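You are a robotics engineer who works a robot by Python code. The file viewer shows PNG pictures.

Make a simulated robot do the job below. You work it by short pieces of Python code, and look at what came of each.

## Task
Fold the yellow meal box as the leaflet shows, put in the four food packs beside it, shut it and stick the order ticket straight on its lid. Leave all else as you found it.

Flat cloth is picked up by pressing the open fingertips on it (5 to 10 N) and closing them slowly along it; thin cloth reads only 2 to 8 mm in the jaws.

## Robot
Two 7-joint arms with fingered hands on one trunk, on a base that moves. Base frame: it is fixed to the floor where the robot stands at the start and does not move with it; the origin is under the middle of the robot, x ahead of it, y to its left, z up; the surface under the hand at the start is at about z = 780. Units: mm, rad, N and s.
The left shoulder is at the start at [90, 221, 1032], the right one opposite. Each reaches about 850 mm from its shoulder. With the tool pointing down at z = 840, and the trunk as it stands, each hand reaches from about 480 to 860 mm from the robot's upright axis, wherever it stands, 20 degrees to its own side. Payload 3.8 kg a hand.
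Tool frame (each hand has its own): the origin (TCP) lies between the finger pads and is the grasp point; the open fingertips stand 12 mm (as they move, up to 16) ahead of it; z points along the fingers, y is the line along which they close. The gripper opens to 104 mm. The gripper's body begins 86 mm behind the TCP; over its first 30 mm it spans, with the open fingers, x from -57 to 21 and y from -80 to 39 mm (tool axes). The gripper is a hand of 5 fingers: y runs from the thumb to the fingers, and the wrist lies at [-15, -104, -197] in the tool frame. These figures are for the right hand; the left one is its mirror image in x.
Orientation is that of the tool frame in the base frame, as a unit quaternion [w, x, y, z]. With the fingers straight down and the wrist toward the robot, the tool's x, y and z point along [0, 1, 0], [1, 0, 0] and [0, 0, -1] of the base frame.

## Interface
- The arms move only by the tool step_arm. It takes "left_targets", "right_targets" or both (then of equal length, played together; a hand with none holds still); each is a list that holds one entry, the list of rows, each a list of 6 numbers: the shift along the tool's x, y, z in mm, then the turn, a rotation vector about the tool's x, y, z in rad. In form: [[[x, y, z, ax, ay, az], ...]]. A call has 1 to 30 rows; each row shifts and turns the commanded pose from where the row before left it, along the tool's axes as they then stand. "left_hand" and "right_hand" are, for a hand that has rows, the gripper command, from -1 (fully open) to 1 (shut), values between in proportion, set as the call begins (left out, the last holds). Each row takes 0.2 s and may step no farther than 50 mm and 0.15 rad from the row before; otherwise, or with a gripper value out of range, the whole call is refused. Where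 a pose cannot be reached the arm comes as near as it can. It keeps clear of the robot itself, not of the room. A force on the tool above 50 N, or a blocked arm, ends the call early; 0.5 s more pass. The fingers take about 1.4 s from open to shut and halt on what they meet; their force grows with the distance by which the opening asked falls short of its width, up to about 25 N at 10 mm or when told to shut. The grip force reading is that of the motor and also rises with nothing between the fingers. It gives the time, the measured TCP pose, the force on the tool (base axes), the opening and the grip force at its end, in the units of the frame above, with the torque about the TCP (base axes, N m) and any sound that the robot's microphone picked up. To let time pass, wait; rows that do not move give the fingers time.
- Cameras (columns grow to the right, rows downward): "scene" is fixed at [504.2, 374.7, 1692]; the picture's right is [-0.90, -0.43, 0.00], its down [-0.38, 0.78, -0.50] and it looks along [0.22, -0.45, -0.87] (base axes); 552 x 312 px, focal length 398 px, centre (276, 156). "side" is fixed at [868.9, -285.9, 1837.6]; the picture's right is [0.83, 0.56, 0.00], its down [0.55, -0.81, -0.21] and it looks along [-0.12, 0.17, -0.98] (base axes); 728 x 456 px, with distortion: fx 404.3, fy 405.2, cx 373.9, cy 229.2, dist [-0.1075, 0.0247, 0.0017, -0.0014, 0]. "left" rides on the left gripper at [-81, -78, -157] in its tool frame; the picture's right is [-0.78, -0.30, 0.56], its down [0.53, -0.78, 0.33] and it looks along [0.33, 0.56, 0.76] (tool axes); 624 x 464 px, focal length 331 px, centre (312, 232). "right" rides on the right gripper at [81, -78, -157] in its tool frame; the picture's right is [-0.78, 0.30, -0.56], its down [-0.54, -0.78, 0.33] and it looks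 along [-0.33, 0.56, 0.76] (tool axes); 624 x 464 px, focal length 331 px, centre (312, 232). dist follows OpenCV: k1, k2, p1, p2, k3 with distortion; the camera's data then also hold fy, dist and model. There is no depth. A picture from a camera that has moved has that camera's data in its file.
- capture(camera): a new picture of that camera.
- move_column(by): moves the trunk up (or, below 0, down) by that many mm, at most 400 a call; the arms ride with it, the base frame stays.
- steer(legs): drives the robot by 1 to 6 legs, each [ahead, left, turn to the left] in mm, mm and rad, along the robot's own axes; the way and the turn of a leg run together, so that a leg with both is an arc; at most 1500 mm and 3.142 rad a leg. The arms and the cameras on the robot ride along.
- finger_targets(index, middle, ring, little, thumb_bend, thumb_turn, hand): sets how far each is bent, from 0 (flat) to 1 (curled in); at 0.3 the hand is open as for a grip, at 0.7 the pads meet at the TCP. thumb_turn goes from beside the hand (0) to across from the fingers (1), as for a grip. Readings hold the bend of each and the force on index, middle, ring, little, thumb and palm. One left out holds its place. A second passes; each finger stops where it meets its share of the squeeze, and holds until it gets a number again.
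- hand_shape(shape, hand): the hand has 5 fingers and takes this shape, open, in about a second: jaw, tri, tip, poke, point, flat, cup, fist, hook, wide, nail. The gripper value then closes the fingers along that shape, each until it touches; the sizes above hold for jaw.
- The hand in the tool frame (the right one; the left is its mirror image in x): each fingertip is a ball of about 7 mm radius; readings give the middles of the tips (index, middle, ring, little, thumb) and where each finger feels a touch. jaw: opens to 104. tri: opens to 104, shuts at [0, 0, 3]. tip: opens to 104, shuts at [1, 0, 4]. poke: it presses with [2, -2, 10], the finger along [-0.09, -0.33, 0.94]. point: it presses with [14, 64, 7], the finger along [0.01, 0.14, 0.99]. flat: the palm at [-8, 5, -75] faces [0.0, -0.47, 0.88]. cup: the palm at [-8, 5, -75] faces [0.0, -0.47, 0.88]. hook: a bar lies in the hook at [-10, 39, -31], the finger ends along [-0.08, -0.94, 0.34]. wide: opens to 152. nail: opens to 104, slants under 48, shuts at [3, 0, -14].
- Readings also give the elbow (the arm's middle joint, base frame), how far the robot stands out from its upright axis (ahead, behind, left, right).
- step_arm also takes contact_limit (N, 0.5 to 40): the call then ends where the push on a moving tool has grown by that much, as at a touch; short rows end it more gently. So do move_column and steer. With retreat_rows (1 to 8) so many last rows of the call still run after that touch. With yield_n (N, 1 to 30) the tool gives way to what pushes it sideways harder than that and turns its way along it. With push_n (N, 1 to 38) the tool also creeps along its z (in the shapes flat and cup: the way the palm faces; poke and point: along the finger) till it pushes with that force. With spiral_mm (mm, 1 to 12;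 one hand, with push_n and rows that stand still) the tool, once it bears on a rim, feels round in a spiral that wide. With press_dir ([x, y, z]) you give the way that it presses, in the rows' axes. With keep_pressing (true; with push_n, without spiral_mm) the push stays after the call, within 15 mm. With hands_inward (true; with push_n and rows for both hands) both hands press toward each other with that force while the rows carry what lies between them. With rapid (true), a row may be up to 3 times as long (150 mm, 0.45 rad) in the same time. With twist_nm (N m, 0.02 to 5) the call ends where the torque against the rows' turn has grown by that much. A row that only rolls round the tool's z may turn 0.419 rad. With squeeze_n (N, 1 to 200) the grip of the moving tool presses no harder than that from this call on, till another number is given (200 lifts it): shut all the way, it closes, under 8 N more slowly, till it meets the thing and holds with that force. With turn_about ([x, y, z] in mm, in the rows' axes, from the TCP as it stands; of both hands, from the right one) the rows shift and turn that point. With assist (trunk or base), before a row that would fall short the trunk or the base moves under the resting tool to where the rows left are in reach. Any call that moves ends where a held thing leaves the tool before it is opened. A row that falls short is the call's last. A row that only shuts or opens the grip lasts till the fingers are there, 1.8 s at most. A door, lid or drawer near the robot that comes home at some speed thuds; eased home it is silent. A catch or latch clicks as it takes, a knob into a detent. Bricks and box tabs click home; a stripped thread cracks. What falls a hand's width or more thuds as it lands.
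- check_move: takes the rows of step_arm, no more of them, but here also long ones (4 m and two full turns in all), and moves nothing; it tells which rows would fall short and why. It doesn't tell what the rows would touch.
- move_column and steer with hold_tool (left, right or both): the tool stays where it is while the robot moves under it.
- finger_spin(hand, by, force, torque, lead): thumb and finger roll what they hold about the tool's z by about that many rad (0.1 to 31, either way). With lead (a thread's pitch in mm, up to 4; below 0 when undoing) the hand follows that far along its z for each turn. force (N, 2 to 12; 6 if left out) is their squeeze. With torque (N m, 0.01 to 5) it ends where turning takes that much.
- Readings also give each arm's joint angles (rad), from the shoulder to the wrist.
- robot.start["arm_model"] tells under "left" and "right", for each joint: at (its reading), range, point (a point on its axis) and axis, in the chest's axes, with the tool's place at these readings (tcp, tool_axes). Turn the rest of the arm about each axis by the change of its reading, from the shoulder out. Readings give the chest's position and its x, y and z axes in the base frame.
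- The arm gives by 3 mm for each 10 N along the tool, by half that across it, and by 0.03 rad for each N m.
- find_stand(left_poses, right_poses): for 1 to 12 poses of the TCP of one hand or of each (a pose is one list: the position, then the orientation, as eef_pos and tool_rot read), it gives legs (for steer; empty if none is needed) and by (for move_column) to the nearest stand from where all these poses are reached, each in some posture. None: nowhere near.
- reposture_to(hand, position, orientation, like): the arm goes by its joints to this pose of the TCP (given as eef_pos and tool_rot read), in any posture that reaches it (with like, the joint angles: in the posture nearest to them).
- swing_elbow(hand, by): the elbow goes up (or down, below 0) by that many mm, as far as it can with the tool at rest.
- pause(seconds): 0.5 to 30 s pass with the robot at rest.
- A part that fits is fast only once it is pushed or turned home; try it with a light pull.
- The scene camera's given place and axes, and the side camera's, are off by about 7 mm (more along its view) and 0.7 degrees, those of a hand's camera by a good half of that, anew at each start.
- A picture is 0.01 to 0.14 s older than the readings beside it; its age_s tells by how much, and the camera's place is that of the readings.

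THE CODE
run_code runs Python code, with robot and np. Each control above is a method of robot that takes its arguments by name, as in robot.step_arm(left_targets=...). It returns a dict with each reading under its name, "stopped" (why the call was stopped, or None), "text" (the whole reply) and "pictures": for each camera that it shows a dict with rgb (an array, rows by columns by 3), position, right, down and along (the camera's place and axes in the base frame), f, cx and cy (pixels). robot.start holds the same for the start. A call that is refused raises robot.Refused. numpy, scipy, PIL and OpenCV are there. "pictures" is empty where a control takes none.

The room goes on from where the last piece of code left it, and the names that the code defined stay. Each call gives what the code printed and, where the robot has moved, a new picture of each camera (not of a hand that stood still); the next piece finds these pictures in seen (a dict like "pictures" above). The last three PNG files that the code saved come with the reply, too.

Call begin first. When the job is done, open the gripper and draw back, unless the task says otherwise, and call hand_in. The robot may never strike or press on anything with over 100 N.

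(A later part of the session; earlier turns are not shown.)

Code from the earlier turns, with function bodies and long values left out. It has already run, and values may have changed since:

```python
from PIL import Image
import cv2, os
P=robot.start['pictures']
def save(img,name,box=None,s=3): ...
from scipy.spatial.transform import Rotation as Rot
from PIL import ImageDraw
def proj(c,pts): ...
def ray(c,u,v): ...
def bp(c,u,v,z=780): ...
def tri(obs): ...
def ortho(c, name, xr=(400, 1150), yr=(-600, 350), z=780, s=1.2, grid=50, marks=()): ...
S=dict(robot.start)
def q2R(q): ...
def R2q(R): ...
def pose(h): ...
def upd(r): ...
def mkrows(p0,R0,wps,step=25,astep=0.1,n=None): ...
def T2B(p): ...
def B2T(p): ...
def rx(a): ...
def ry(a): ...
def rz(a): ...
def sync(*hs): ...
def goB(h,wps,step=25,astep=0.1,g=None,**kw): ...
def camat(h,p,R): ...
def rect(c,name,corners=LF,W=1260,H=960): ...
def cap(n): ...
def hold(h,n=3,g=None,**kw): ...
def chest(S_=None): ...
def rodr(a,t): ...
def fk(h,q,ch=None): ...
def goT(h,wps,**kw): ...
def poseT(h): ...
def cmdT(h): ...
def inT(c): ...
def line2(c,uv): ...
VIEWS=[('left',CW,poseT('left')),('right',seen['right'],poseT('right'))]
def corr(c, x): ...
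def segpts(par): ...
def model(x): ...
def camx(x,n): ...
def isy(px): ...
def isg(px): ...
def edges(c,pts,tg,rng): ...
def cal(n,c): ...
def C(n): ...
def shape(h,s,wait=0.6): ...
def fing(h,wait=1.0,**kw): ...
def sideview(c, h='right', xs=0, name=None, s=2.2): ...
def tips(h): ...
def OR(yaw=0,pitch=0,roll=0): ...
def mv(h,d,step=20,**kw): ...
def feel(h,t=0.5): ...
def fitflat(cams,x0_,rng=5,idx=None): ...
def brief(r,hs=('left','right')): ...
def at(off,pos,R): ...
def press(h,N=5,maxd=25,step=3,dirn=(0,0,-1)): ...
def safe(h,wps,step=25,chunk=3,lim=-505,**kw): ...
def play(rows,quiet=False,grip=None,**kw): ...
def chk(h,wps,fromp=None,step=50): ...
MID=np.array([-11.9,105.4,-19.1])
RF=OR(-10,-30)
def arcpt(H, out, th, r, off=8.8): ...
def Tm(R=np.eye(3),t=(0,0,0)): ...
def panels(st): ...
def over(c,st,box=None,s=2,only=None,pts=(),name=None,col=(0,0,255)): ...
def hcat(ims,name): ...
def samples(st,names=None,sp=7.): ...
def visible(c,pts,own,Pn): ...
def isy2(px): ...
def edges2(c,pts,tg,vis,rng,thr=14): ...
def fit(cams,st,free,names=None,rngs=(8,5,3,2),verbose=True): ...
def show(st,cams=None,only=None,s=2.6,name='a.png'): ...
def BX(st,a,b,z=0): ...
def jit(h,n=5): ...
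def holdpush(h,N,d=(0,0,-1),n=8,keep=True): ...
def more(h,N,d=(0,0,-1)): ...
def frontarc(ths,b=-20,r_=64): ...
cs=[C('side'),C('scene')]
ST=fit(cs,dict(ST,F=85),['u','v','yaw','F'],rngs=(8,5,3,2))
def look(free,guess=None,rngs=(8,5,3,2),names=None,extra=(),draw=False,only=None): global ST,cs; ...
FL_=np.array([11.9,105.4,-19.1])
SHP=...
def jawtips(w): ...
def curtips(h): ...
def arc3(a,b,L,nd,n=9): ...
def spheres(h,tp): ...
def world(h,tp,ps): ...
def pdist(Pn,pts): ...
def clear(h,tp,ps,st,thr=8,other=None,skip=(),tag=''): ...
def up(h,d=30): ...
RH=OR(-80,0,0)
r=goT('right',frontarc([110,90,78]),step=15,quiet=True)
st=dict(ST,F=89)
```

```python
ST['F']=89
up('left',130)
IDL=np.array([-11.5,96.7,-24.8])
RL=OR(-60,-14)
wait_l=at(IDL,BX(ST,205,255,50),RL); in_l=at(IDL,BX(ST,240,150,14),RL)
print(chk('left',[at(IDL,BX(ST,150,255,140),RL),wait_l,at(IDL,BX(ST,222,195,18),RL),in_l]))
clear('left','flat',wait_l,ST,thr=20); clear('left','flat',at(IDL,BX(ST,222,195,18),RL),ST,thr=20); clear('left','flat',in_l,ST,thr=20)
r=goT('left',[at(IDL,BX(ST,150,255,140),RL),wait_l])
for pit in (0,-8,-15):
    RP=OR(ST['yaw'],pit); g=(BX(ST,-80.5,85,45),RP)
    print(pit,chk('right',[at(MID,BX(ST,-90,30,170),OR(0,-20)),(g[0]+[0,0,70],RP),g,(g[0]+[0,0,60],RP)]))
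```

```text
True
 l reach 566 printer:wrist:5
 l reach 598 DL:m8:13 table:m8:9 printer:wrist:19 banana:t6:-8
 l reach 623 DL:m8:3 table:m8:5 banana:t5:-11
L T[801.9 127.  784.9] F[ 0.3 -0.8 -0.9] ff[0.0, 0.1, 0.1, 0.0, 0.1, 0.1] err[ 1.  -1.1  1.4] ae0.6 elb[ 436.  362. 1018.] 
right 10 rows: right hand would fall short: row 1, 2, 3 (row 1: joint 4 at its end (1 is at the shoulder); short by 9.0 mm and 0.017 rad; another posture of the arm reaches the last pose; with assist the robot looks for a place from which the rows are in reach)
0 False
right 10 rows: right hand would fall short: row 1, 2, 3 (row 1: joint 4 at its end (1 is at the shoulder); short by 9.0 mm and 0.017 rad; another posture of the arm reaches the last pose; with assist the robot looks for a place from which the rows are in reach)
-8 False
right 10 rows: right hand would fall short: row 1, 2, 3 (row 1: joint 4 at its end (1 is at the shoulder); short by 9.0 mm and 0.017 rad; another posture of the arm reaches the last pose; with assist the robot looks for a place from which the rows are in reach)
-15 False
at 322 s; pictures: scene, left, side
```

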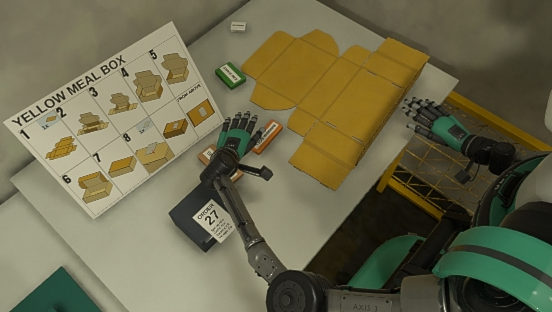

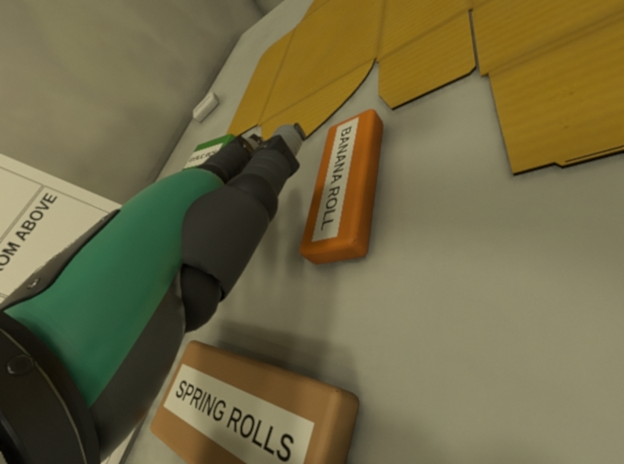

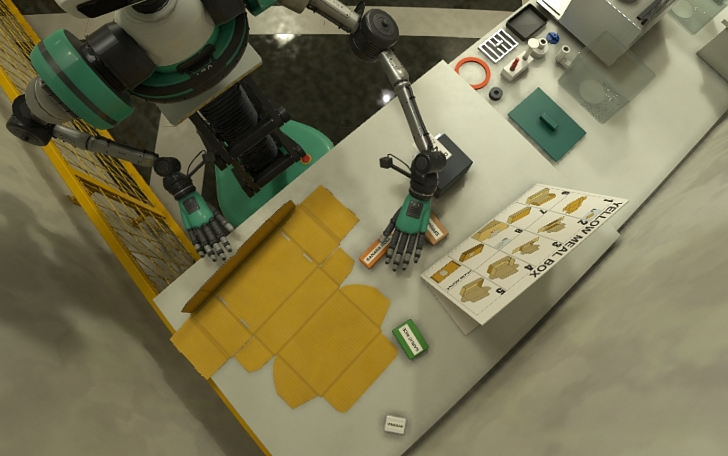

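```python
c_side=cal('side',P['side']); c_scene=cal('scene',P['scene']); c_left0=cal('left',P['left']); c_right0=cal('right',P['right'])
def zoom(c,box,s,grid=10):
    im=Image.fromarray(c['rgb'].astype(np.uint8)).crop(box); im=im.resize((int(im.width*s),int(im.height*s)),Image.LANCZOS); d=ImageDraw.Draw(im,'RGBA')
    for x in range(-(-box[0]//grid)*grid,box[2],grid): d.line([((x-box[0])*s,0),((x-box[0])*s,6)],fill=(255,0,0)); d.text(((x-box[0])*s+1,6),str(x),fill=(255,0,0))
    for y in range(-(-box[1]//grid)*grid,box[3],grid): d.line([(0,(y-box[1])*s),(6,(y-box[1])*s)],fill=(255,0,0)); d.text((7,(y-box[1])*s-4),str(y),fill=(255,0,0))
    return im
def sweep(cams,region,zs):
    # plane sweep: how well the views agree on a horizontal patch
    out=[]
    for z in zs:
        ims=[np.array(ortho(c,None,xr=region[0],yr=region[1],z=z,s=1,grid=0).convert('L')).astype(float) for c in cams]
        ims=[cv2.GaussianBlur(i,(0,0),1.2) for i in ims]; ims=[(i-i.mean())/i.std() for i in ims]
        out.append(np.mean([(ims[i]*ims[j]).mean() for i in range(len(ims)) for j in range(i)]))
    k=int(np.argmax(out)); return zs[k],round(out[k],2)
VC=[cal(h,c) for h,c,_ in VIEWS]
print('banana',sweep([c_side,c_scene,c_right0,VC[0]],((780,805),(5,105)),np.arange(785,830)))
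print('spring',sweep([c_side,c_scene,c_right0,c_left0],((775,880),(185,225)),np.arange(785,830)))
print('rice',sweep([c_side,c_scene,VC[-1],VC[6]],((985,1055),(-60,-20)),np.arange(785,830)))
print('vin',sweep([c_side,c_scene,VC[-1],VC[6]],((1130,1165),(-230,-190)),np.arange(785,830)))
print('ticket',sweep([c_side,c_scene,c_left0],((655,745),(305,365)),np.arange(820,920)))
```

```text
banana (np.int64(798), np.float64(0.91))
spring (np.int64(799), np.float64(0.81))
rice (np.int64(800), np.float64(0.92))
vin (np.int64(796), np.float64(0.93))
ticket (np.int64(857), np.float64(0.85))
at 322 s; pictures: none, as the robot has not moved
```

```python
hcat([ortho(c_side,None,xr=(740,1200),yr=(-260,270),z=799,s=1.7),ortho(c_left0,None,xr=(620,830),yr=(240,430),z=857,s=3,grid=20)],'a.png')
```

```text
at 322 s; pictures: a.png
```

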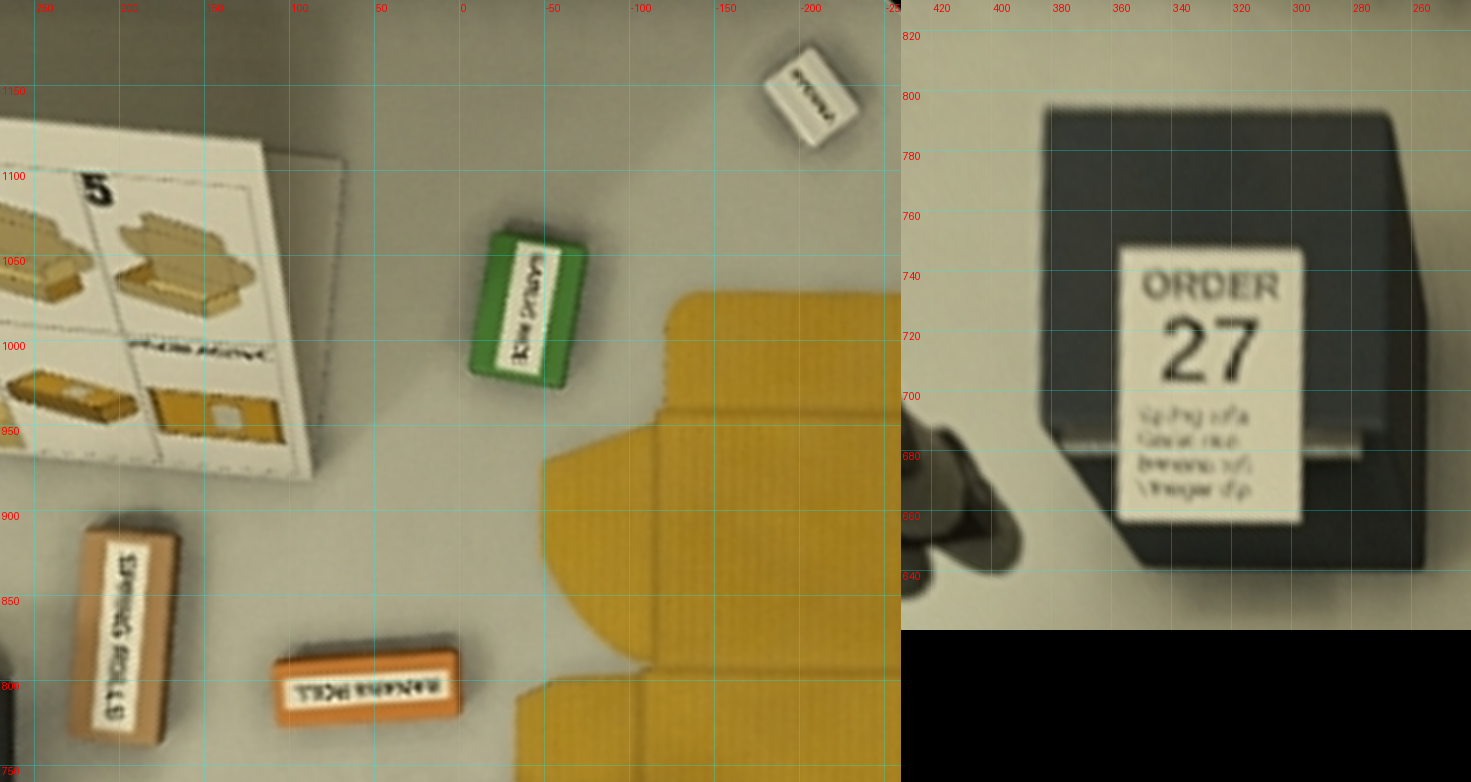

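```python
OBST=dict(printer=((678,266,780),(797,386,858)),ticket=((654,294,850),(750,359,859)),banana=((773,-2,780),(819,110,799)),spring=((762,165,780),(891,230,800)),rice=((972,-75,780),(1065,-5,801)),vin=((1112,-236,780),(1175,-178,797)))
def route(h,tp,wps,st,thr=6,n=4,**kw):
    # clearance along a way: prints the worst
    import io,contextlib
    p0,R0=cmdT(h); worst={}
    for j,(p1,R1) in enumerate(wps):
        rv=Rot.from_matrix(R0.T@R1).as_rotvec()
        for w in np.linspace(0,1,n+1)[1:]:
            f=io.StringIO()
            with contextlib.redirect_stdout(f): clear(h,tp,(p0+w*(p1-p0),R0@Rot.from_rotvec(rv*w).as_matrix()),st,thr=thr,**kw)
            for t in f.getvalue().split()[3:]:
                a,b,d=t.split(':')
                if a not in worst or float(d)<worst[a][0]: worst[a]=(float(d),b,round(j+w,2))
        p0,R0=p1,R1
    ok=chk(h,wps)
    if worst: print(h,'near:',worst)
    return ok and all(v[0]>=0 for v in worst.values())
RP=OR(ST['yaw'],-5); GP=BX(ST,-80,85,47)
w=[at(MID,[548,-245,885],RF),at(MID,[690,-220,892],OR(-5,-27)),(GP+[25,0,85],RP)]
ok=route('right','flat',w,ST); print(ok)
if ok:
    r=safe('right',w); shape('right','jaw',1); r=hold('right',5,g=0.0); print(S['right_width'],S['right_joint angles'])
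    print(route('right',curtips('right'),[(GP+[0,0,60],RP),(GP,RP)],ST))
```

```text
right 7 rows: right hand would fall short: row 1 (row 1: joint 4 at its end (1 is at the shoulder); short by 5.0 mm and 0.0 rad; another posture of the arm reaches the last pose; with assist the robot looks for a place from which the rows are in reach)
False
at 322 s; pictures: scene, side
```

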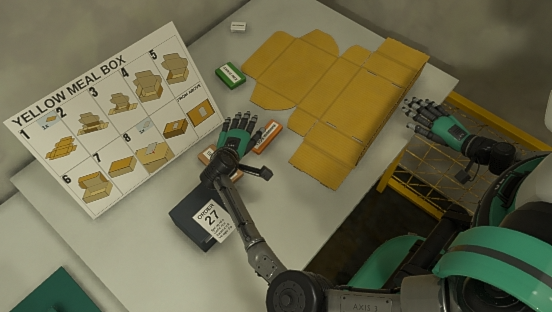

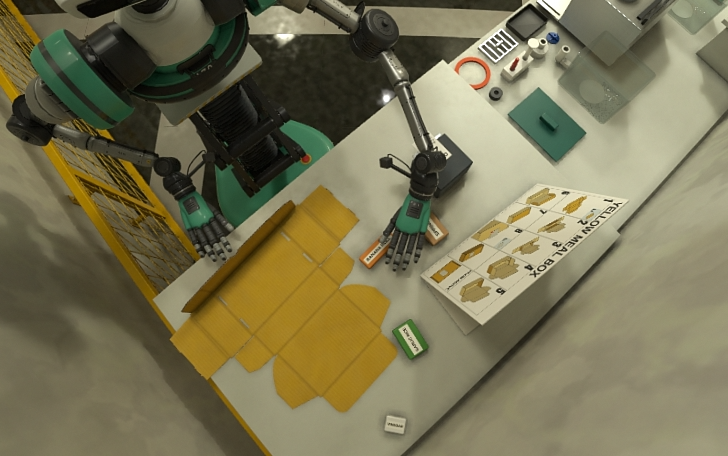

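```python
w=[at(MID,[550,-245,878],OR(-10,-37)),at(MID,[620,-235,890],OR(-10,-33)),at(MID,[700,-220,895],OR(-5,-25)),(GP+[25,0,85],RP)]
ok=route('right','flat',w,ST); print(ok)
if ok:
    r=safe('right',w); shape('right','jaw',1); r=hold('right',5,g=0.0); print(S['right_width'],S['right_joint angles'])
    print(route('right',curtips('right'),[(GP+[0,0,60],RP),(GP,RP)],ST))
```

```text
True
R T[ 591.9 -147.5  914.3] F[-0.1  0.5  0.4] ff[0.0, 0.1, 0.0, 0.0, 0.0, 0.0] err[0.2 1.6 1.3] ae0.3 elb[ 272. -373.  935.] 
R T[ 592.  -148.   914.2] F[-0.   0.1  1. ] ff[0.1, 0.0, 0.0, 0.0, 0.1, 0.1] err[0.4 1.1 1.2] ae0.2 elb[ 274. -373.  934.] 
51.4 [0.347, 0.614, -0.428, 2.389, 0.335, -1.595, 0.613]
True
at 331 s; pictures: scene, right, side
```

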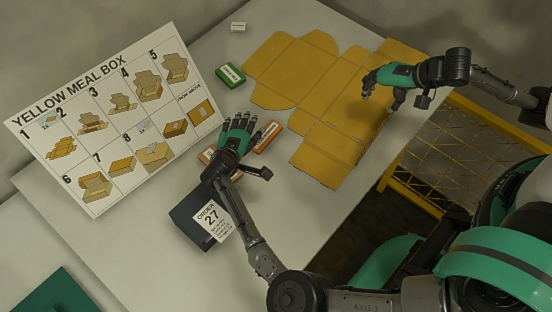

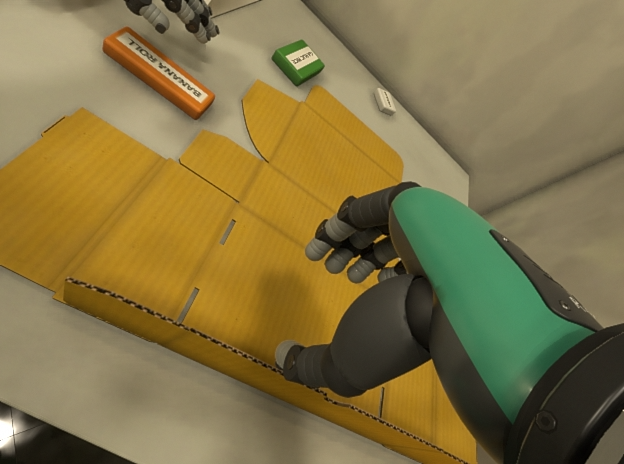

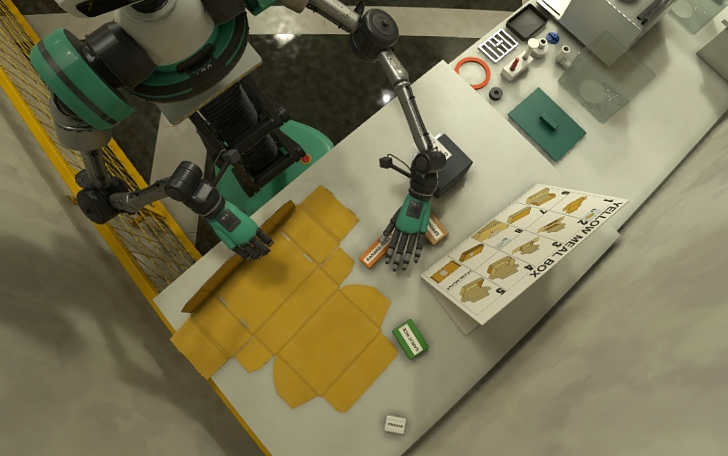

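```python
r=goT('right',[(GP+[0,0,55],RP),(GP,RP)],step=15)
r=hold('right',6,g=1.0,squeeze_n=12); print(S['right_width'],S['right_fingertips'])
def rotabout(ps,pt,axis,deg):
    Rr=Rot.from_rotvec(np.radians(deg)*np.asarray(axis,float)/np.linalg.norm(axis)).as_matrix(); pt=np.asarray(pt,float)
    return (pt+Rr@(ps[0]-pt),Rr@ps[1])
G0=cmdT('right'); AX=rz(ST['yaw'])@[1,0,0]; PV=BX(ST,0,-255)
r=goT('right',[rotabout(G0,PV,AX,d) for d in (4,8)],step=8); robot.pause(seconds=0.5)
ST0=dict(ST)
cs=[C('side'),C('scene'),C('right')]
st=fit(cs,dict(ST,rol=7,z=781+30,pit=2),['u','v','z','yaw','pit','rol','B','lid'],names=['base','B','BL','BR','lid','T','DL','DR','L','L2','R','R2'],rngs=(10,8,5,3,2)); show(st,cs[:2])
print(panels(st)['DL'][1][[5,6]])
```

```text
R T[ 563.9 -148.6  827.6] F[-0.   0.1  0.5] ff[0.0, 0.0, 0.0, 0.1, 0.0, 0.0] err[-2.7  0.5 -0.4] ae0.2 elb[ 210. -386.  936.] 
R T[ 564.3 -148.4  827.1] F[0.8 0.1 0.4] ff[6.1, 3.1, 2.8, 0.4, 12.1, 0.0] err[-2.4  0.7 -0.9] ae0.2 elb[ 209. -389.  931.] [[6.6, 2.0, 4.3], [-9.8, 0.4, 3.5], [-26.7, 0.4, 0.1], [-42.3, -1.0, -12.5], [0.1, -2.4, 2.5]]
0.0 [[6.2, 6.4, 3.6], [-11.7, 5.7, 4.2], [-27.6, 5.0, 0.2], [-43.0, 3.7, -12.6], [0.0, -6.8, 2.4]]
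R T[ 567.7 -157.3  875.5] F[-0.3  0.7 -0.3] ff[6.8, 2.9, 2.1, 0.0, 11.9, 0.0] err[0.2 1.6 0.6] ae0.3 elb[ 210. -404.  946.] [[6.5, 2.2, 3.9], [-10.5, 0.3, 2.8], [-27.6, -1.0, -0.1], None, [-0.3, -0.3, 2.4]]
{'u': 649.5, 'v': -229.5, 'z': 817.0, 'yaw': 0.2, 'pit': 3.2, 'rol': 7.0, 'B': -0.0, 'lid': 0.3} n [441, 341, 341] med 0.39
[[872.7  -49.05 826.75]
 [931.62 -48.86 823.74]]
at 338 s; pictures: scene, right, side, a.png
```

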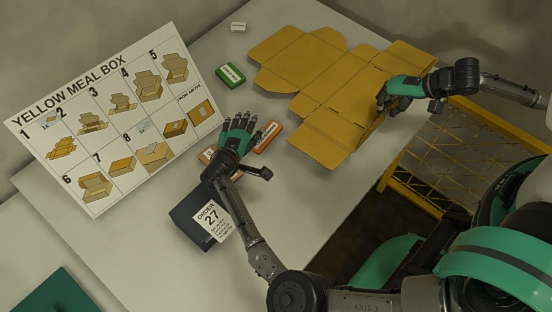

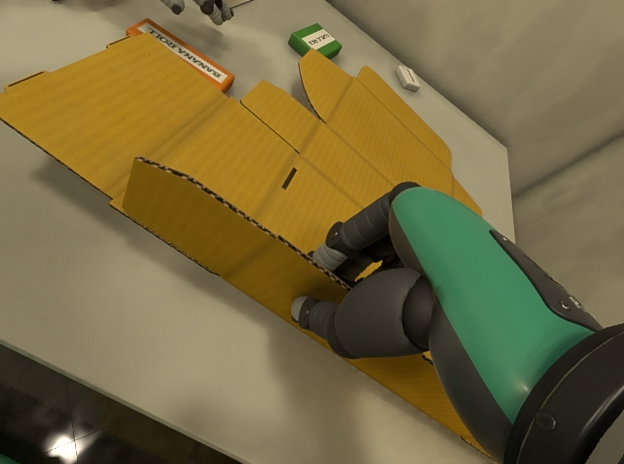

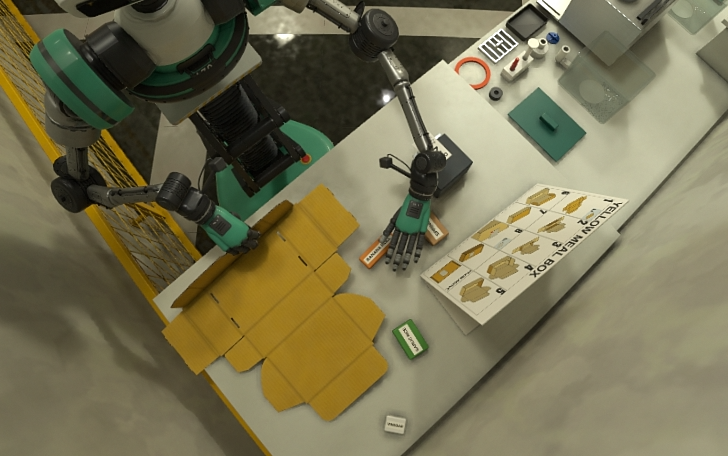

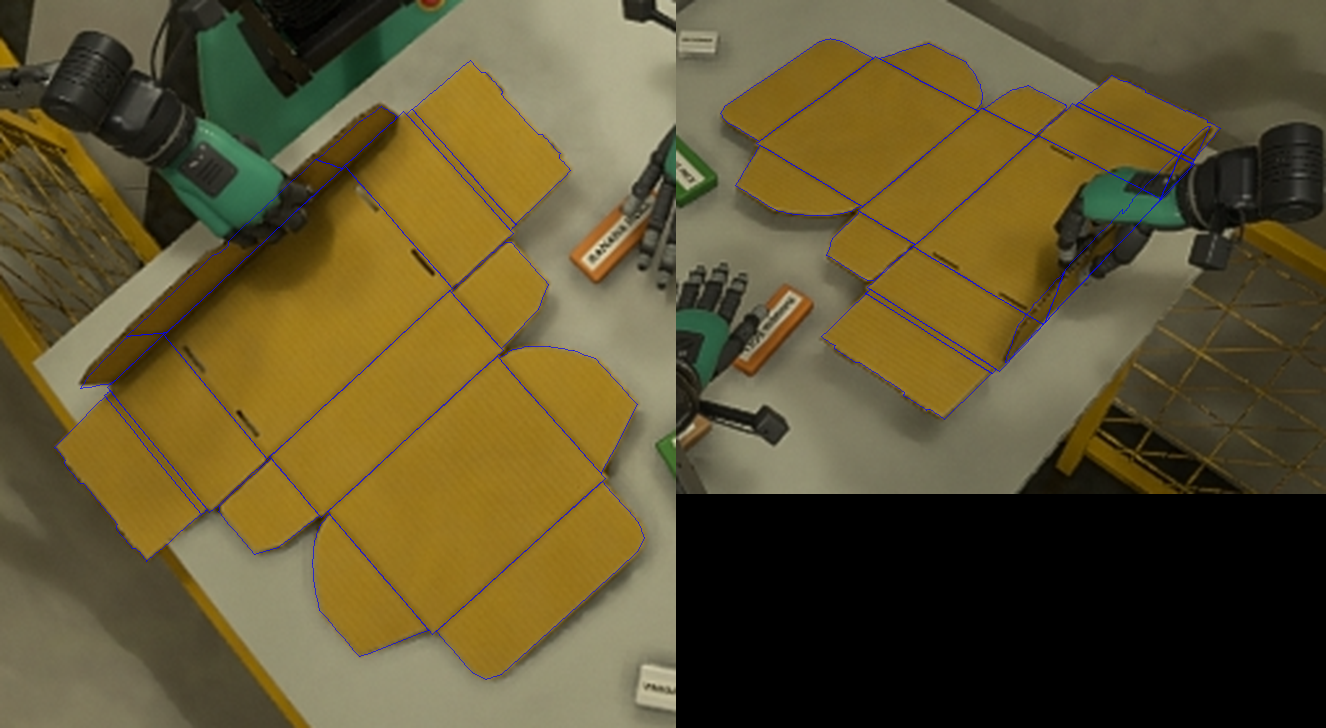

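```python
RL=OR(-62,-14)
in_l=at(IDL,[872,-62,799],RL)
w=[at(IDL,[855,0,812],RL),at(IDL,[862,-30,802],RL),in_l]
print(route('left','flat',w,st,thr=12))
clear('left','flat',in_l,st,thr=15)
for h in (20,): print(world('left','flat',in_l)[0][[8,17,26,35,45]].round())
```

```text
left near: {'banana': (1.0, 't6', np.float64(2.75)), 'table': (9.0, 'm8', np.float64(2.75))}
True
 l reach 622 DL:i6:13 table:m8:9 banana:t5:1
[[872. -62. 799.]
 [897. -60. 796.]
 [912. -42. 797.]
 [919. -10. 805.]
 [826. -35. 810.]]
at 338 s; pictures: scene, side
```

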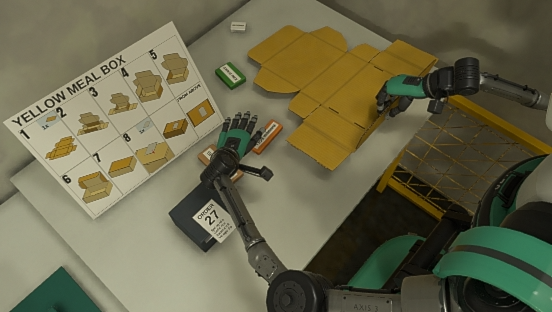

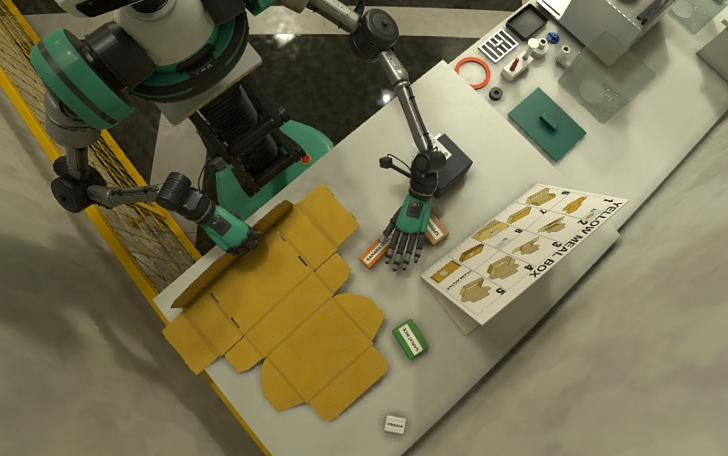

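```python
in_l=at(IDL,[872,-62,805],RL)
r=goT('left',[at(IDL,[855,0,817],RL),at(IDL,[862,-30,808],RL),in_l],step=10,contact_limit=4)
print(tips('left').round())
G1=(G0[0]+[0,8,0.5],G0[1])
r=goT('right',[rotabout(G1,PV,AX,d) for d in (4,0)],step=8); feel('right'); feel('left')
look(['u','v','yaw','B','lid','DL'],dict(u=650,v=-218,yaw=0,B=8),extra=['right'],draw=True)
```

```text
L T[841.6  21.1 755.7] F[ 0.2 -0.1 -0.8] ff[0.0, 0.1, 0.0, 0.0, 0.0, 0.1] err[ 0.7  0.2 -1.8] ae0.8 elb[ 487.  210. 1043.] 
[[872. -62. 801.]
 [898. -61. 798.]
 [911. -43. 801.]
 [922. -11. 807.]
 [826. -38. 815.]]
R T[ 568.1 -140.9  829.2] F[-0.1  0.2  0.2] ff[8.8, 1.9, 0.9, 0.1, 11.8, 0.0] err[1.4 0.3 0.7] ae0.3 elb[ 215. -383.  930.] [[8.3, 2.8, 3.3], [-10.1, 0.4, 3.6], [-26.3, -3.0, -0.1], None, [0.5, -0.7, 2.7]]
right F [ 0.1 -0.1  0.1] ff [8.8, 1.8, 0.8, 0.1, 11.6, 0.1] touch [[7.7, 2.7, 3.7], [-10.1, 0.8, 3.6], [-26.7, -3.1, -1.4], None, [0.1, -1.5, 2.6]]
left F [ 0.   0.2 -0.5] ff [0.6, 0.0, 0.0, 0.0, 0.0, 0.1] touch [[-11.9, 100.6, -29.3], None, None, None, None]
{'u': 649.3, 'v': -222.4, 'yaw': -4.4, 'B': 13.2, 'lid': -8.9, 'DL': 7.7} n [542, 476, 336] med 0.6
at 347 s; pictures: scene, right, left, side
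```

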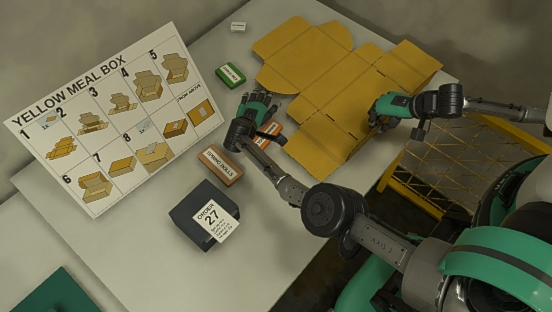

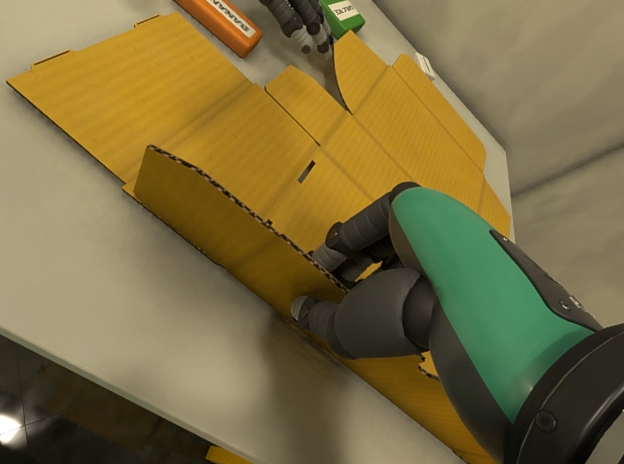

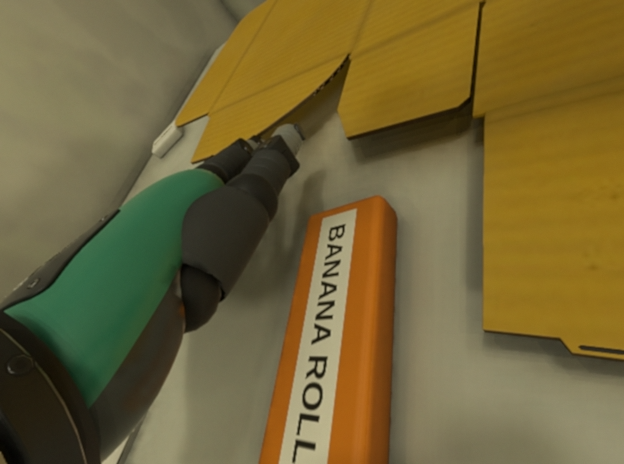

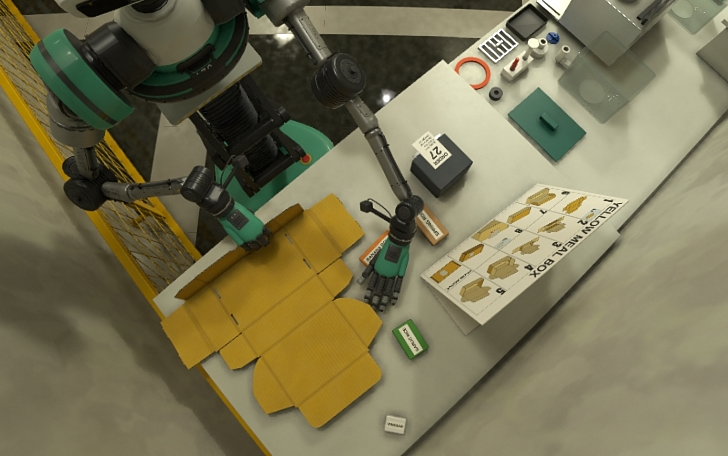

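```python
G2=(G1[0],rz(8)@G1[1])
r=goT('right',[rotabout(G1,PV,AX,4),rotabout(G1,PV,AX,7),rotabout(G2,PV,AX,7)],step=8,astep=0.04); robot.pause(seconds=0.5)
cs=[C('side'),C('scene'),C('right')]
NB=['base','B','BL','BR','lid','T','DL','DR','L','L2','R','R2']
st=fit(cs,dict(st,yaw=3,v=-222),['u','v','z','yaw','pit','rol','B','lid'],names=NB,rngs=(14,10,8,5,3,2)); show(st,cs[:2])
print(panels(st)['DL'][1][[5,6]],tips('left').round())
```

```text
R T[ 565.7 -148.9  870.9] F[ 1.   0.1 -0.4] ff[9.8, 1.3, 0.0, 0.0, 11.2, 0.1] err[-1.7  0.6  0.3] ae0.5 elb[ 213. -412.  954.] [[6.4, 4.0, 3.8], [-9.9, 0.2, 3.2], None, None, [-0.9, -0.9, 2.9]]
{'u': 643.2, 'v': -225.9, 'z': 812.6, 'yaw': -2.6, 'pit': 4.2, 'rol': 5.1, 'B': 0.5, 'lid': 1.3} n [441, 336, 279] med 0.33
[[874.82 -56.14 814.89]
 [933.7  -58.96 812.4 ]] [[873. -61. 803.]
 [898. -61. 798.]
 [911. -43. 801.]
 [922. -11. 808.]
 [826. -38. 815.]]
at 350 s; pictures: scene, right, side, a.png
```

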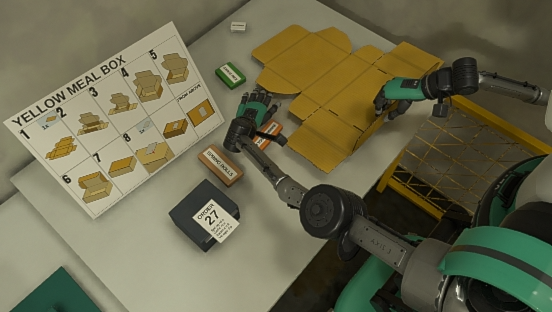

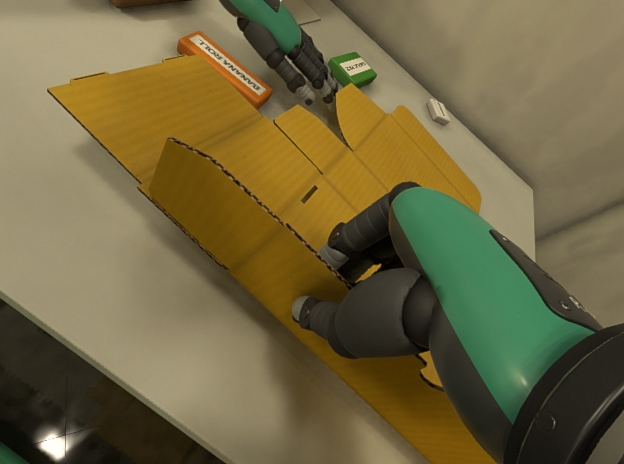

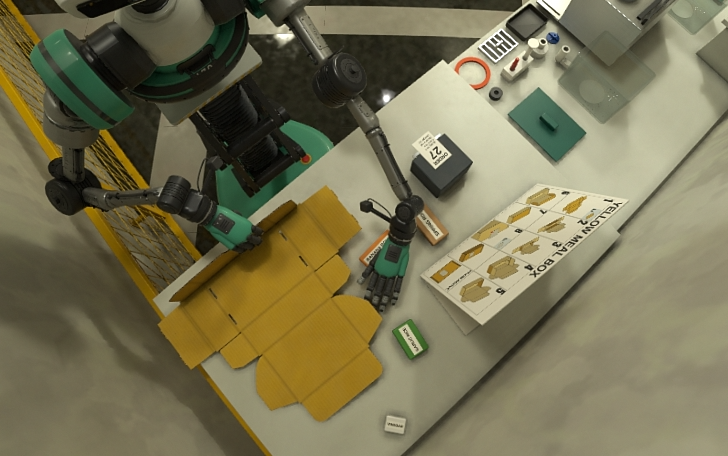

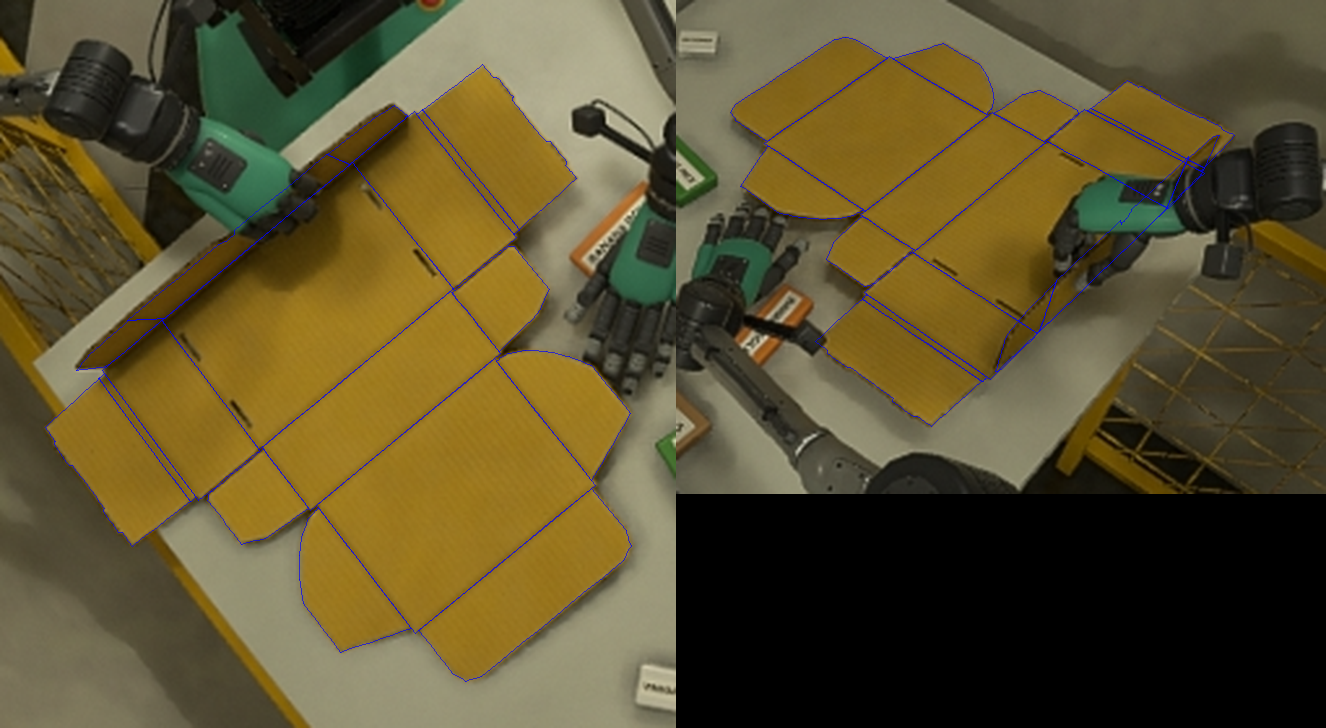

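```python
r=goT('right',[rotabout(G2,PV,AX,9)],step=8,astep=0.04,quiet=True)
r=upd(robot.steer(legs=[[20,0,-0.17]],hold_tool='both')); sync(); brief(r); print(r['robot x, y, heading'])
cs=[C('side'),C('scene'),C('right')]
st=fit(cs,dict(st,rol=7,z=820),['u','v','z','yaw','pit','rol','B','lid'],names=NB,rngs=(10,8,5,3,2))
print(panels(st)['DL'][1][[5,6]],tips('left').round())
RL=OR(-72,-15); in_l=at(IDL,[878,-90,802],RL)
print(route('left','flat',[in_l],st,thr=12)); clear('left','flat',in_l,st,thr=15)
```

```text
L T[841.4  19.  755.7] F[-0.   0.5 -0.1] ff[0.0, 0.0, 0.1, 0.1, 0.0, 0.0] err[0. 0. 0.] ae0.0 elb[ 493.  280. 1010.] 
R T[ 567.5 -152.7  882.9] F[-0.1 -0.3 -0.4] ff[8.8, 1.9, 0.6, 0.0, 11.4, 0.0] err[0. 0. 0.] ae0.0 elb[ 206. -407.  945.] [[6.4, 3.9, 3.5], [-9.4, 0.1, 2.5], [-26.0, -4.1, -0.7], None, [-0.7, -1.5, 3.5]]
  STOP:  {'cut short': 'leg 1'}
[173.1, -33.9, -0.392]
{'u': 648.1, 'v': -224.4, 'z': 819.4, 'yaw': 0.7, 'pit': 5.6, 'rol': 6.8, 'B': 3.0, 'lid': -0.6} n [434, 345, 300] med 0.36
[[870.26 -42.6  825.81]
 [929.17 -42.15 822.59]] [[872. -64. 802.]
 [897. -63. 798.]
 [911. -45. 801.]
 [921. -13. 808.]
 [826. -40. 814.]]
left 1 rows: left hand would fall short: row 1 (row 1: the arm is stretched; short by 7.0 mm and 0.035 rad; the last pose is in reach with the trunk moved by -100.0 mm; with assist the robot looks for a place from which the rows are in reach)
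left near: {'DL': (-4.0, 'm3', np.float64(1.0)), 'table': (11.0, 'm8', np.float64(0.25)), 'banana': (4.0, 't4', np.float64(1.0))}
False
 l reach 634 DL:m3:-4 table:m8:12 banana:t4:4
at 353 s; pictures: scene, right, side
```

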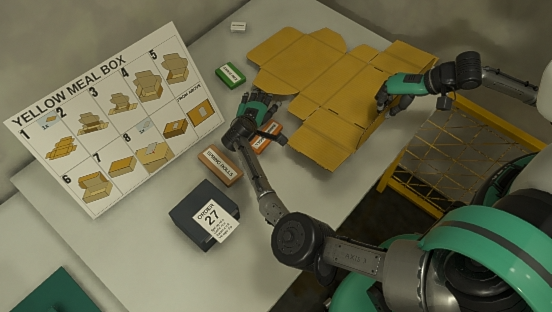

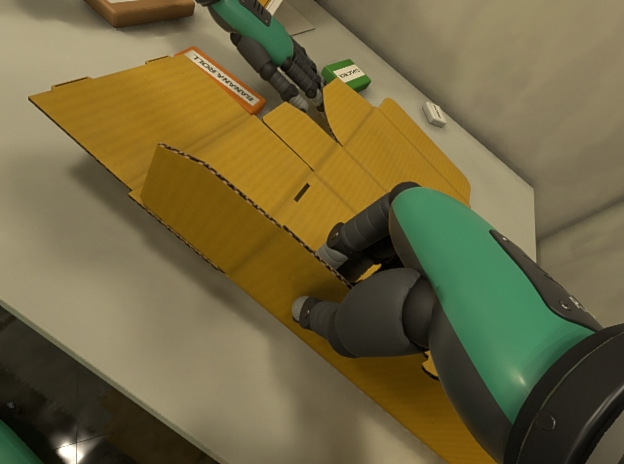

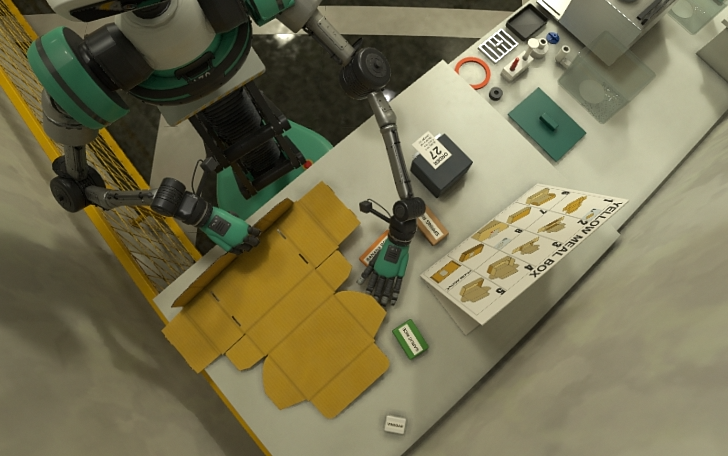

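```python
print([l for l in r['text'].split('\n') if 'cut' in l or 'stop' in l or 'bump' in l])
RL=OR(-66,-16); in_l=at(IDL,[875,-80,802],RL)
ok=route('left','flat',[in_l],st,thr=12); clear('left','flat',in_l,st,thr=15)
if ok:
    r=goT('left',[in_l],step=8,contact_limit=4)
    G3=(G2[0]+[-3,0,0],G2[1])
    r=goT('right',[rotabout(G3,PV,AX,d) for d in (5,0)],step=8); feel('right'); feel('left')
    look(['u','v','yaw','B','lid','DL'],dict(u=648,v=-222,yaw=0,B=10,lid=0),extra=['right'])
    print(panels(ST)['DL'][1][[5,6]],tips('left').round())
```

```text
['cut short: leg 1']
left near: {'DL': (1.0, 'm4', np.float64(1.0)), 'table': (12.0, 'm8', np.float64(0.25)), 'banana': (3.0, 't5', np.float64(0.75))}
 l reach 609 DL:m4:1 table:m8:12 banana:t4:3
L T[850.2   6.7 753.5] F[-0.5  0.3 -0.8] ff[0.1, 0.3, 0.0, 0.0, 0.0, 0.0] err[-0.2  3.3  2. ] ae0.3 elb[ 503.  250. 1015.] 
R T[ 561.7 -140.1  829.2] F[ 0.7 -0.1  0.2] ff[10.4, 1.2, 0.0, 0.0, 11.3, 0.0] err[-1.9  1.   0.7] ae0.4 elb[ 205. -390.  930.] [[7.0, 3.7, 5.1], [-10.2, -1.5, 4.5], None, None, [-2.3, -1.8, 3.2]]
right F [ 0.2  0.1 -0. ] ff [10.3, 1.2, 0.0, 0.0, 11.3, 0.0] touch [[7.4, 4.2, 4.2], [-10.3, -1.6, 4.1], None, None, [-1.7, -2.1, 2.5]]
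left F [-0.3  0.4 -0.9] ff [0.6, 0.1, 0.0, 0.0, 0.0, 0.0] touch [[-12.9, 76.4, -54.2], None, None, None, None]
{'u': 649.7, 'v': -223.4, 'yaw': -1.5, 'B': 20.4, 'lid': -9.9, 'DL': 9.4} n [501, 395, 301] med 0.56
[[869.4  -49.1  831.05]
 [927.39 -50.64 841.85]] [[874. -76. 804.]
 [900. -77. 801.]
 [915. -60. 803.]
 [927. -28. 808.]
 [830. -49. 814.]]
at 357 s; pictures: scene, right, left, side
```

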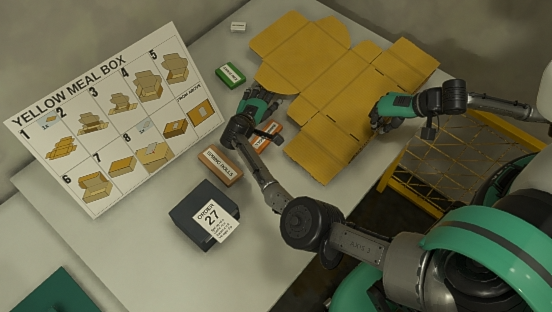

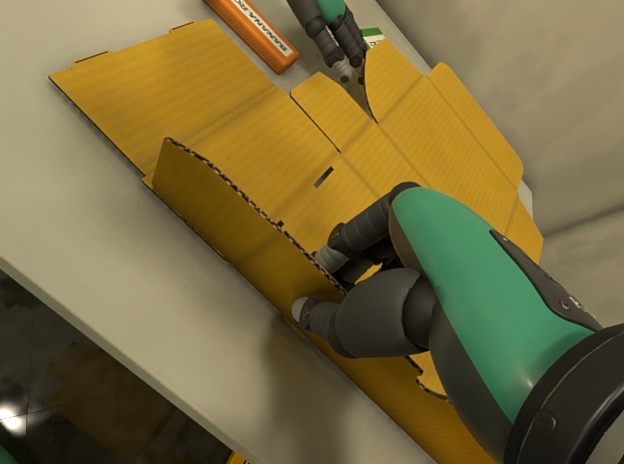

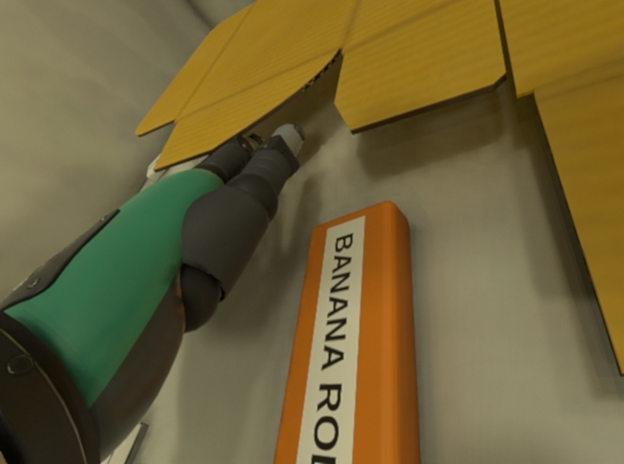

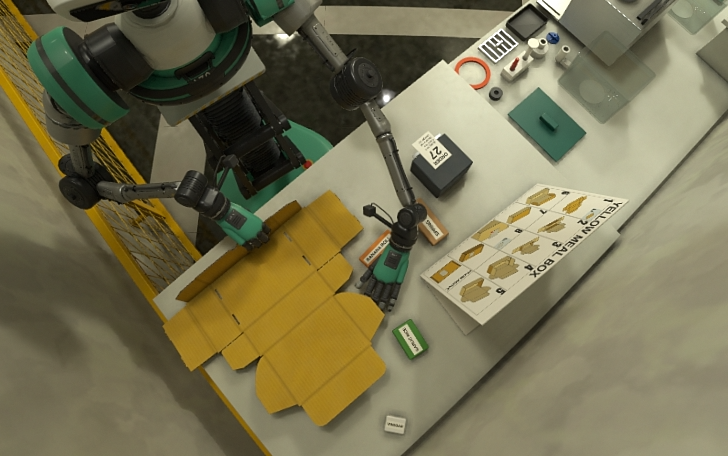

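```python
r=hold('right',5,g=0.0,quiet=True); r=mv('right',[0,0,55],step=15,quiet=True)
RHr=OR(5,12)
w=[at(MID,BX(ST,40,20,120),OR(5,5))]
print(route('right','flat',w,ST))
r=safe('right',w); shape('right','flat',1)
hp=at(MID,BX(ST,25,0,7),RHr)
print(route('right','flat',[at(MID,BX(ST,25,0,25),RHr),hp],ST,thr=15))
for B,l in ((90,10),(105,10),(112,10)): clear('right','flat',hp,dict(ST,B=B,lid=l,DL=10),thr=25,tag=str(B))
```

```text
True
R T[ 580.4 -201.2  890.2] F[-0.   0.1  0.2] ff[0.1, 0.1, 0.0, 0.0, 0.0, 0.0] err[-2.5  0.7 -1. ] ae0.3 elb[ 258. -391.  947.] 
right near: {'F': (-11.0, 't3', np.float64(2.0)), 'base': (-1.0, 'm8', np.float64(2.0)), 'table': (1.0, 'm8', np.float64(2.0))}
False
90 r reach 361 base:m8:-1 F:t3:-11 table:m8:1
105 r reach 361 base:m8:-1 F:t3:-11 table:m8:1
112 r reach 361 base:m8:-1 F:t3:-11 table:m8:1
at 365 s; pictures: scene, right, side
```

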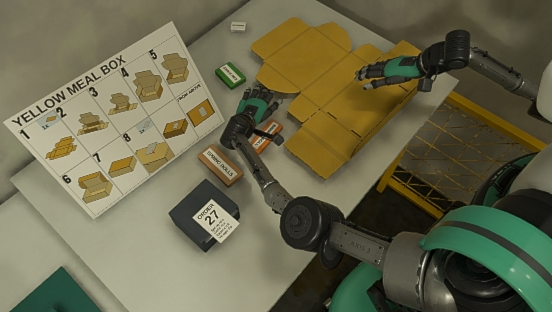

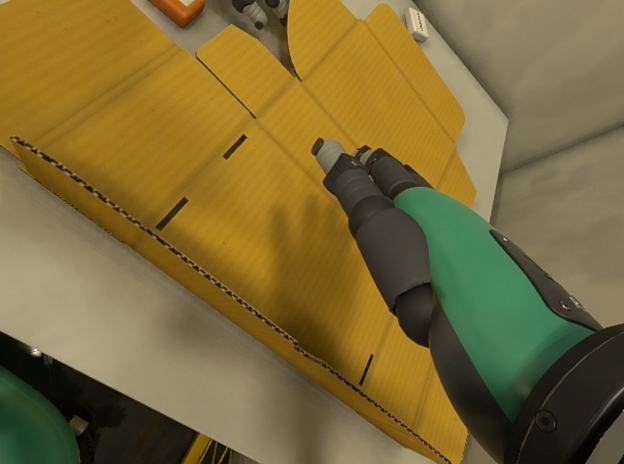

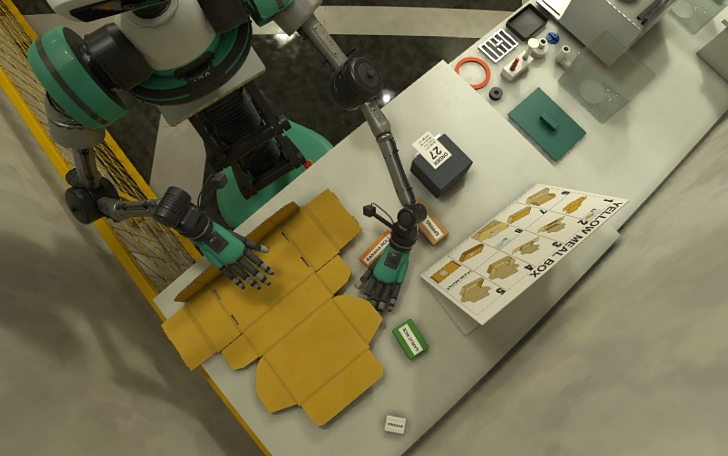

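```python
import inspect
_sp=spheres
def spheres(h,tp):
    tp=np.array(SHP[tp] if isinstance(tp,str) else tp,float); o,lab=_sp(h,tp)
    if tp[4][0]>30 and tp[4][1]>30:
        q=arc3(np.array([20,-28,-92.]),tp[4],100,np.array([1,0,0.15]),10); q[:,0]*=1 if h=='right' else -1; o[36:46,:3]=q
    return o,lab
hp=at(MID,BX(ST,38,0,7),OR(5,14))
print(route('right','flat',[at(MID,BX(ST,38,0,35),OR(5,14)),hp],ST,thr=15))
r=goT('right',[at(MID,BX(ST,38,0,35),OR(5,14))]); press('right',13,maxd=35)
look(['u','v','yaw','B','lid','DL'],dict(B=15,lid=0),extra=['right']); feel('left')
def backarc(th,yaw,r_=148,b=146,pit=-16,off=9):
    H=BX(ST,80.5,b); o=rz(ST['yaw'])@np.array([1,0,0.])
    return at(IDL,arcpt(H,o,th,r_,off),OR(yaw,pit))
W=[backarc(t,y) for t,y in ((15,-66),(30,-70),(45,-76),(60,-82),(75,-86),(90,-88),(105,-88),(118,-88))]
print(tips('left')[0],[(w[0]+w[1]@IDL).round() for w in W]); print(chk('left',W))
for w,t in zip(W,(15,30,45,60,75,90,105,118)): clear('left','flat',w,dict(ST,B=t-10,lid=12,DL=12),thr=12,tag=str(t),other=('right','flat',poseT('right')))
```

```text
right near: {'base': (-1.0, 'm8', np.float64(2.0)), 'F': (8.0, 't2', np.float64(2.0)), 'table': (1.0, 'm8', np.float64(2.0))}
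False
R T[ 577.7 -220.8  823.1] F[-1.   0.2  0.5] ff[0.1, 0.0, 0.1, 0.1, 0.0, 0.0] err[-2.5  1.1  0.1] ae0.2 elb[ 250. -391.  941.] 
R T[ 580.8 -221.   794.9] F[ 1.  -1.1  2.9] ff[0.1, 2.5, 0.1, 0.0, 0.1, 0.1] err[0. 0. 0.] ae0.0 elb[ 244. -389.  936.] [None, [-9.9, 106.1, -12.5], None, None, None]
  STOP: stopped in row 12 (right hand): the force on the tool changed by as much as was asked; the commanded pose now lies on the row's line, as far along as the tool g {}
right pressing [-0.5 -0.3 10.6] [0.0, 10.6, 0.0, 0.1, 0.1, 0.0] [None, [-11.1, 107.0, -16.4], None, None, None]
[[679.8, -200.8, 794.6], [690.4, -224.0, 787.0], [685.6, -244.8, 792.9], [664.6, -269.4, 807.1], [643.6, -175.9, 823.1]]
{'u': 649.9, 'v': -227.5, 'yaw': -5.9, 'B': 6.3, 'lid': 1.9, 'DL': -65.9} n [603, 410, 386] med 0.44
left F [-0.2  1.4 -1.7] ff [2.3, 0.0, 0.0, 0.1, 0.0, 0.0] touch [[-17.3, 100.5, -31.4], None, None, None, None]
[874.97 -77.47 802.01] [array([ 889., -106.,  811.]), array([ 877., -104.,  847.]), array([ 855., -102.,  879.]), array([826., -99., 905.]), array([792., -95., 922.]), array([754., -91., 929.]), array([716., -87., 926.]), array([684., -84., 916.])]
True
15 l reach 623 DL:i6:-8
30 l reach 612 DL:i6:-7
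45 l reach 604 DL:i6:-8
60 l reach 593 DL:i5:-8
75 l reach 571 DL:i5:-4
90 l reach 541 DL:i8:-3
105 l reach 504 DL:i8:-3
118 l reach 476 DL:i8:-3
at 376 s; pictures: scene, right, left, side
```

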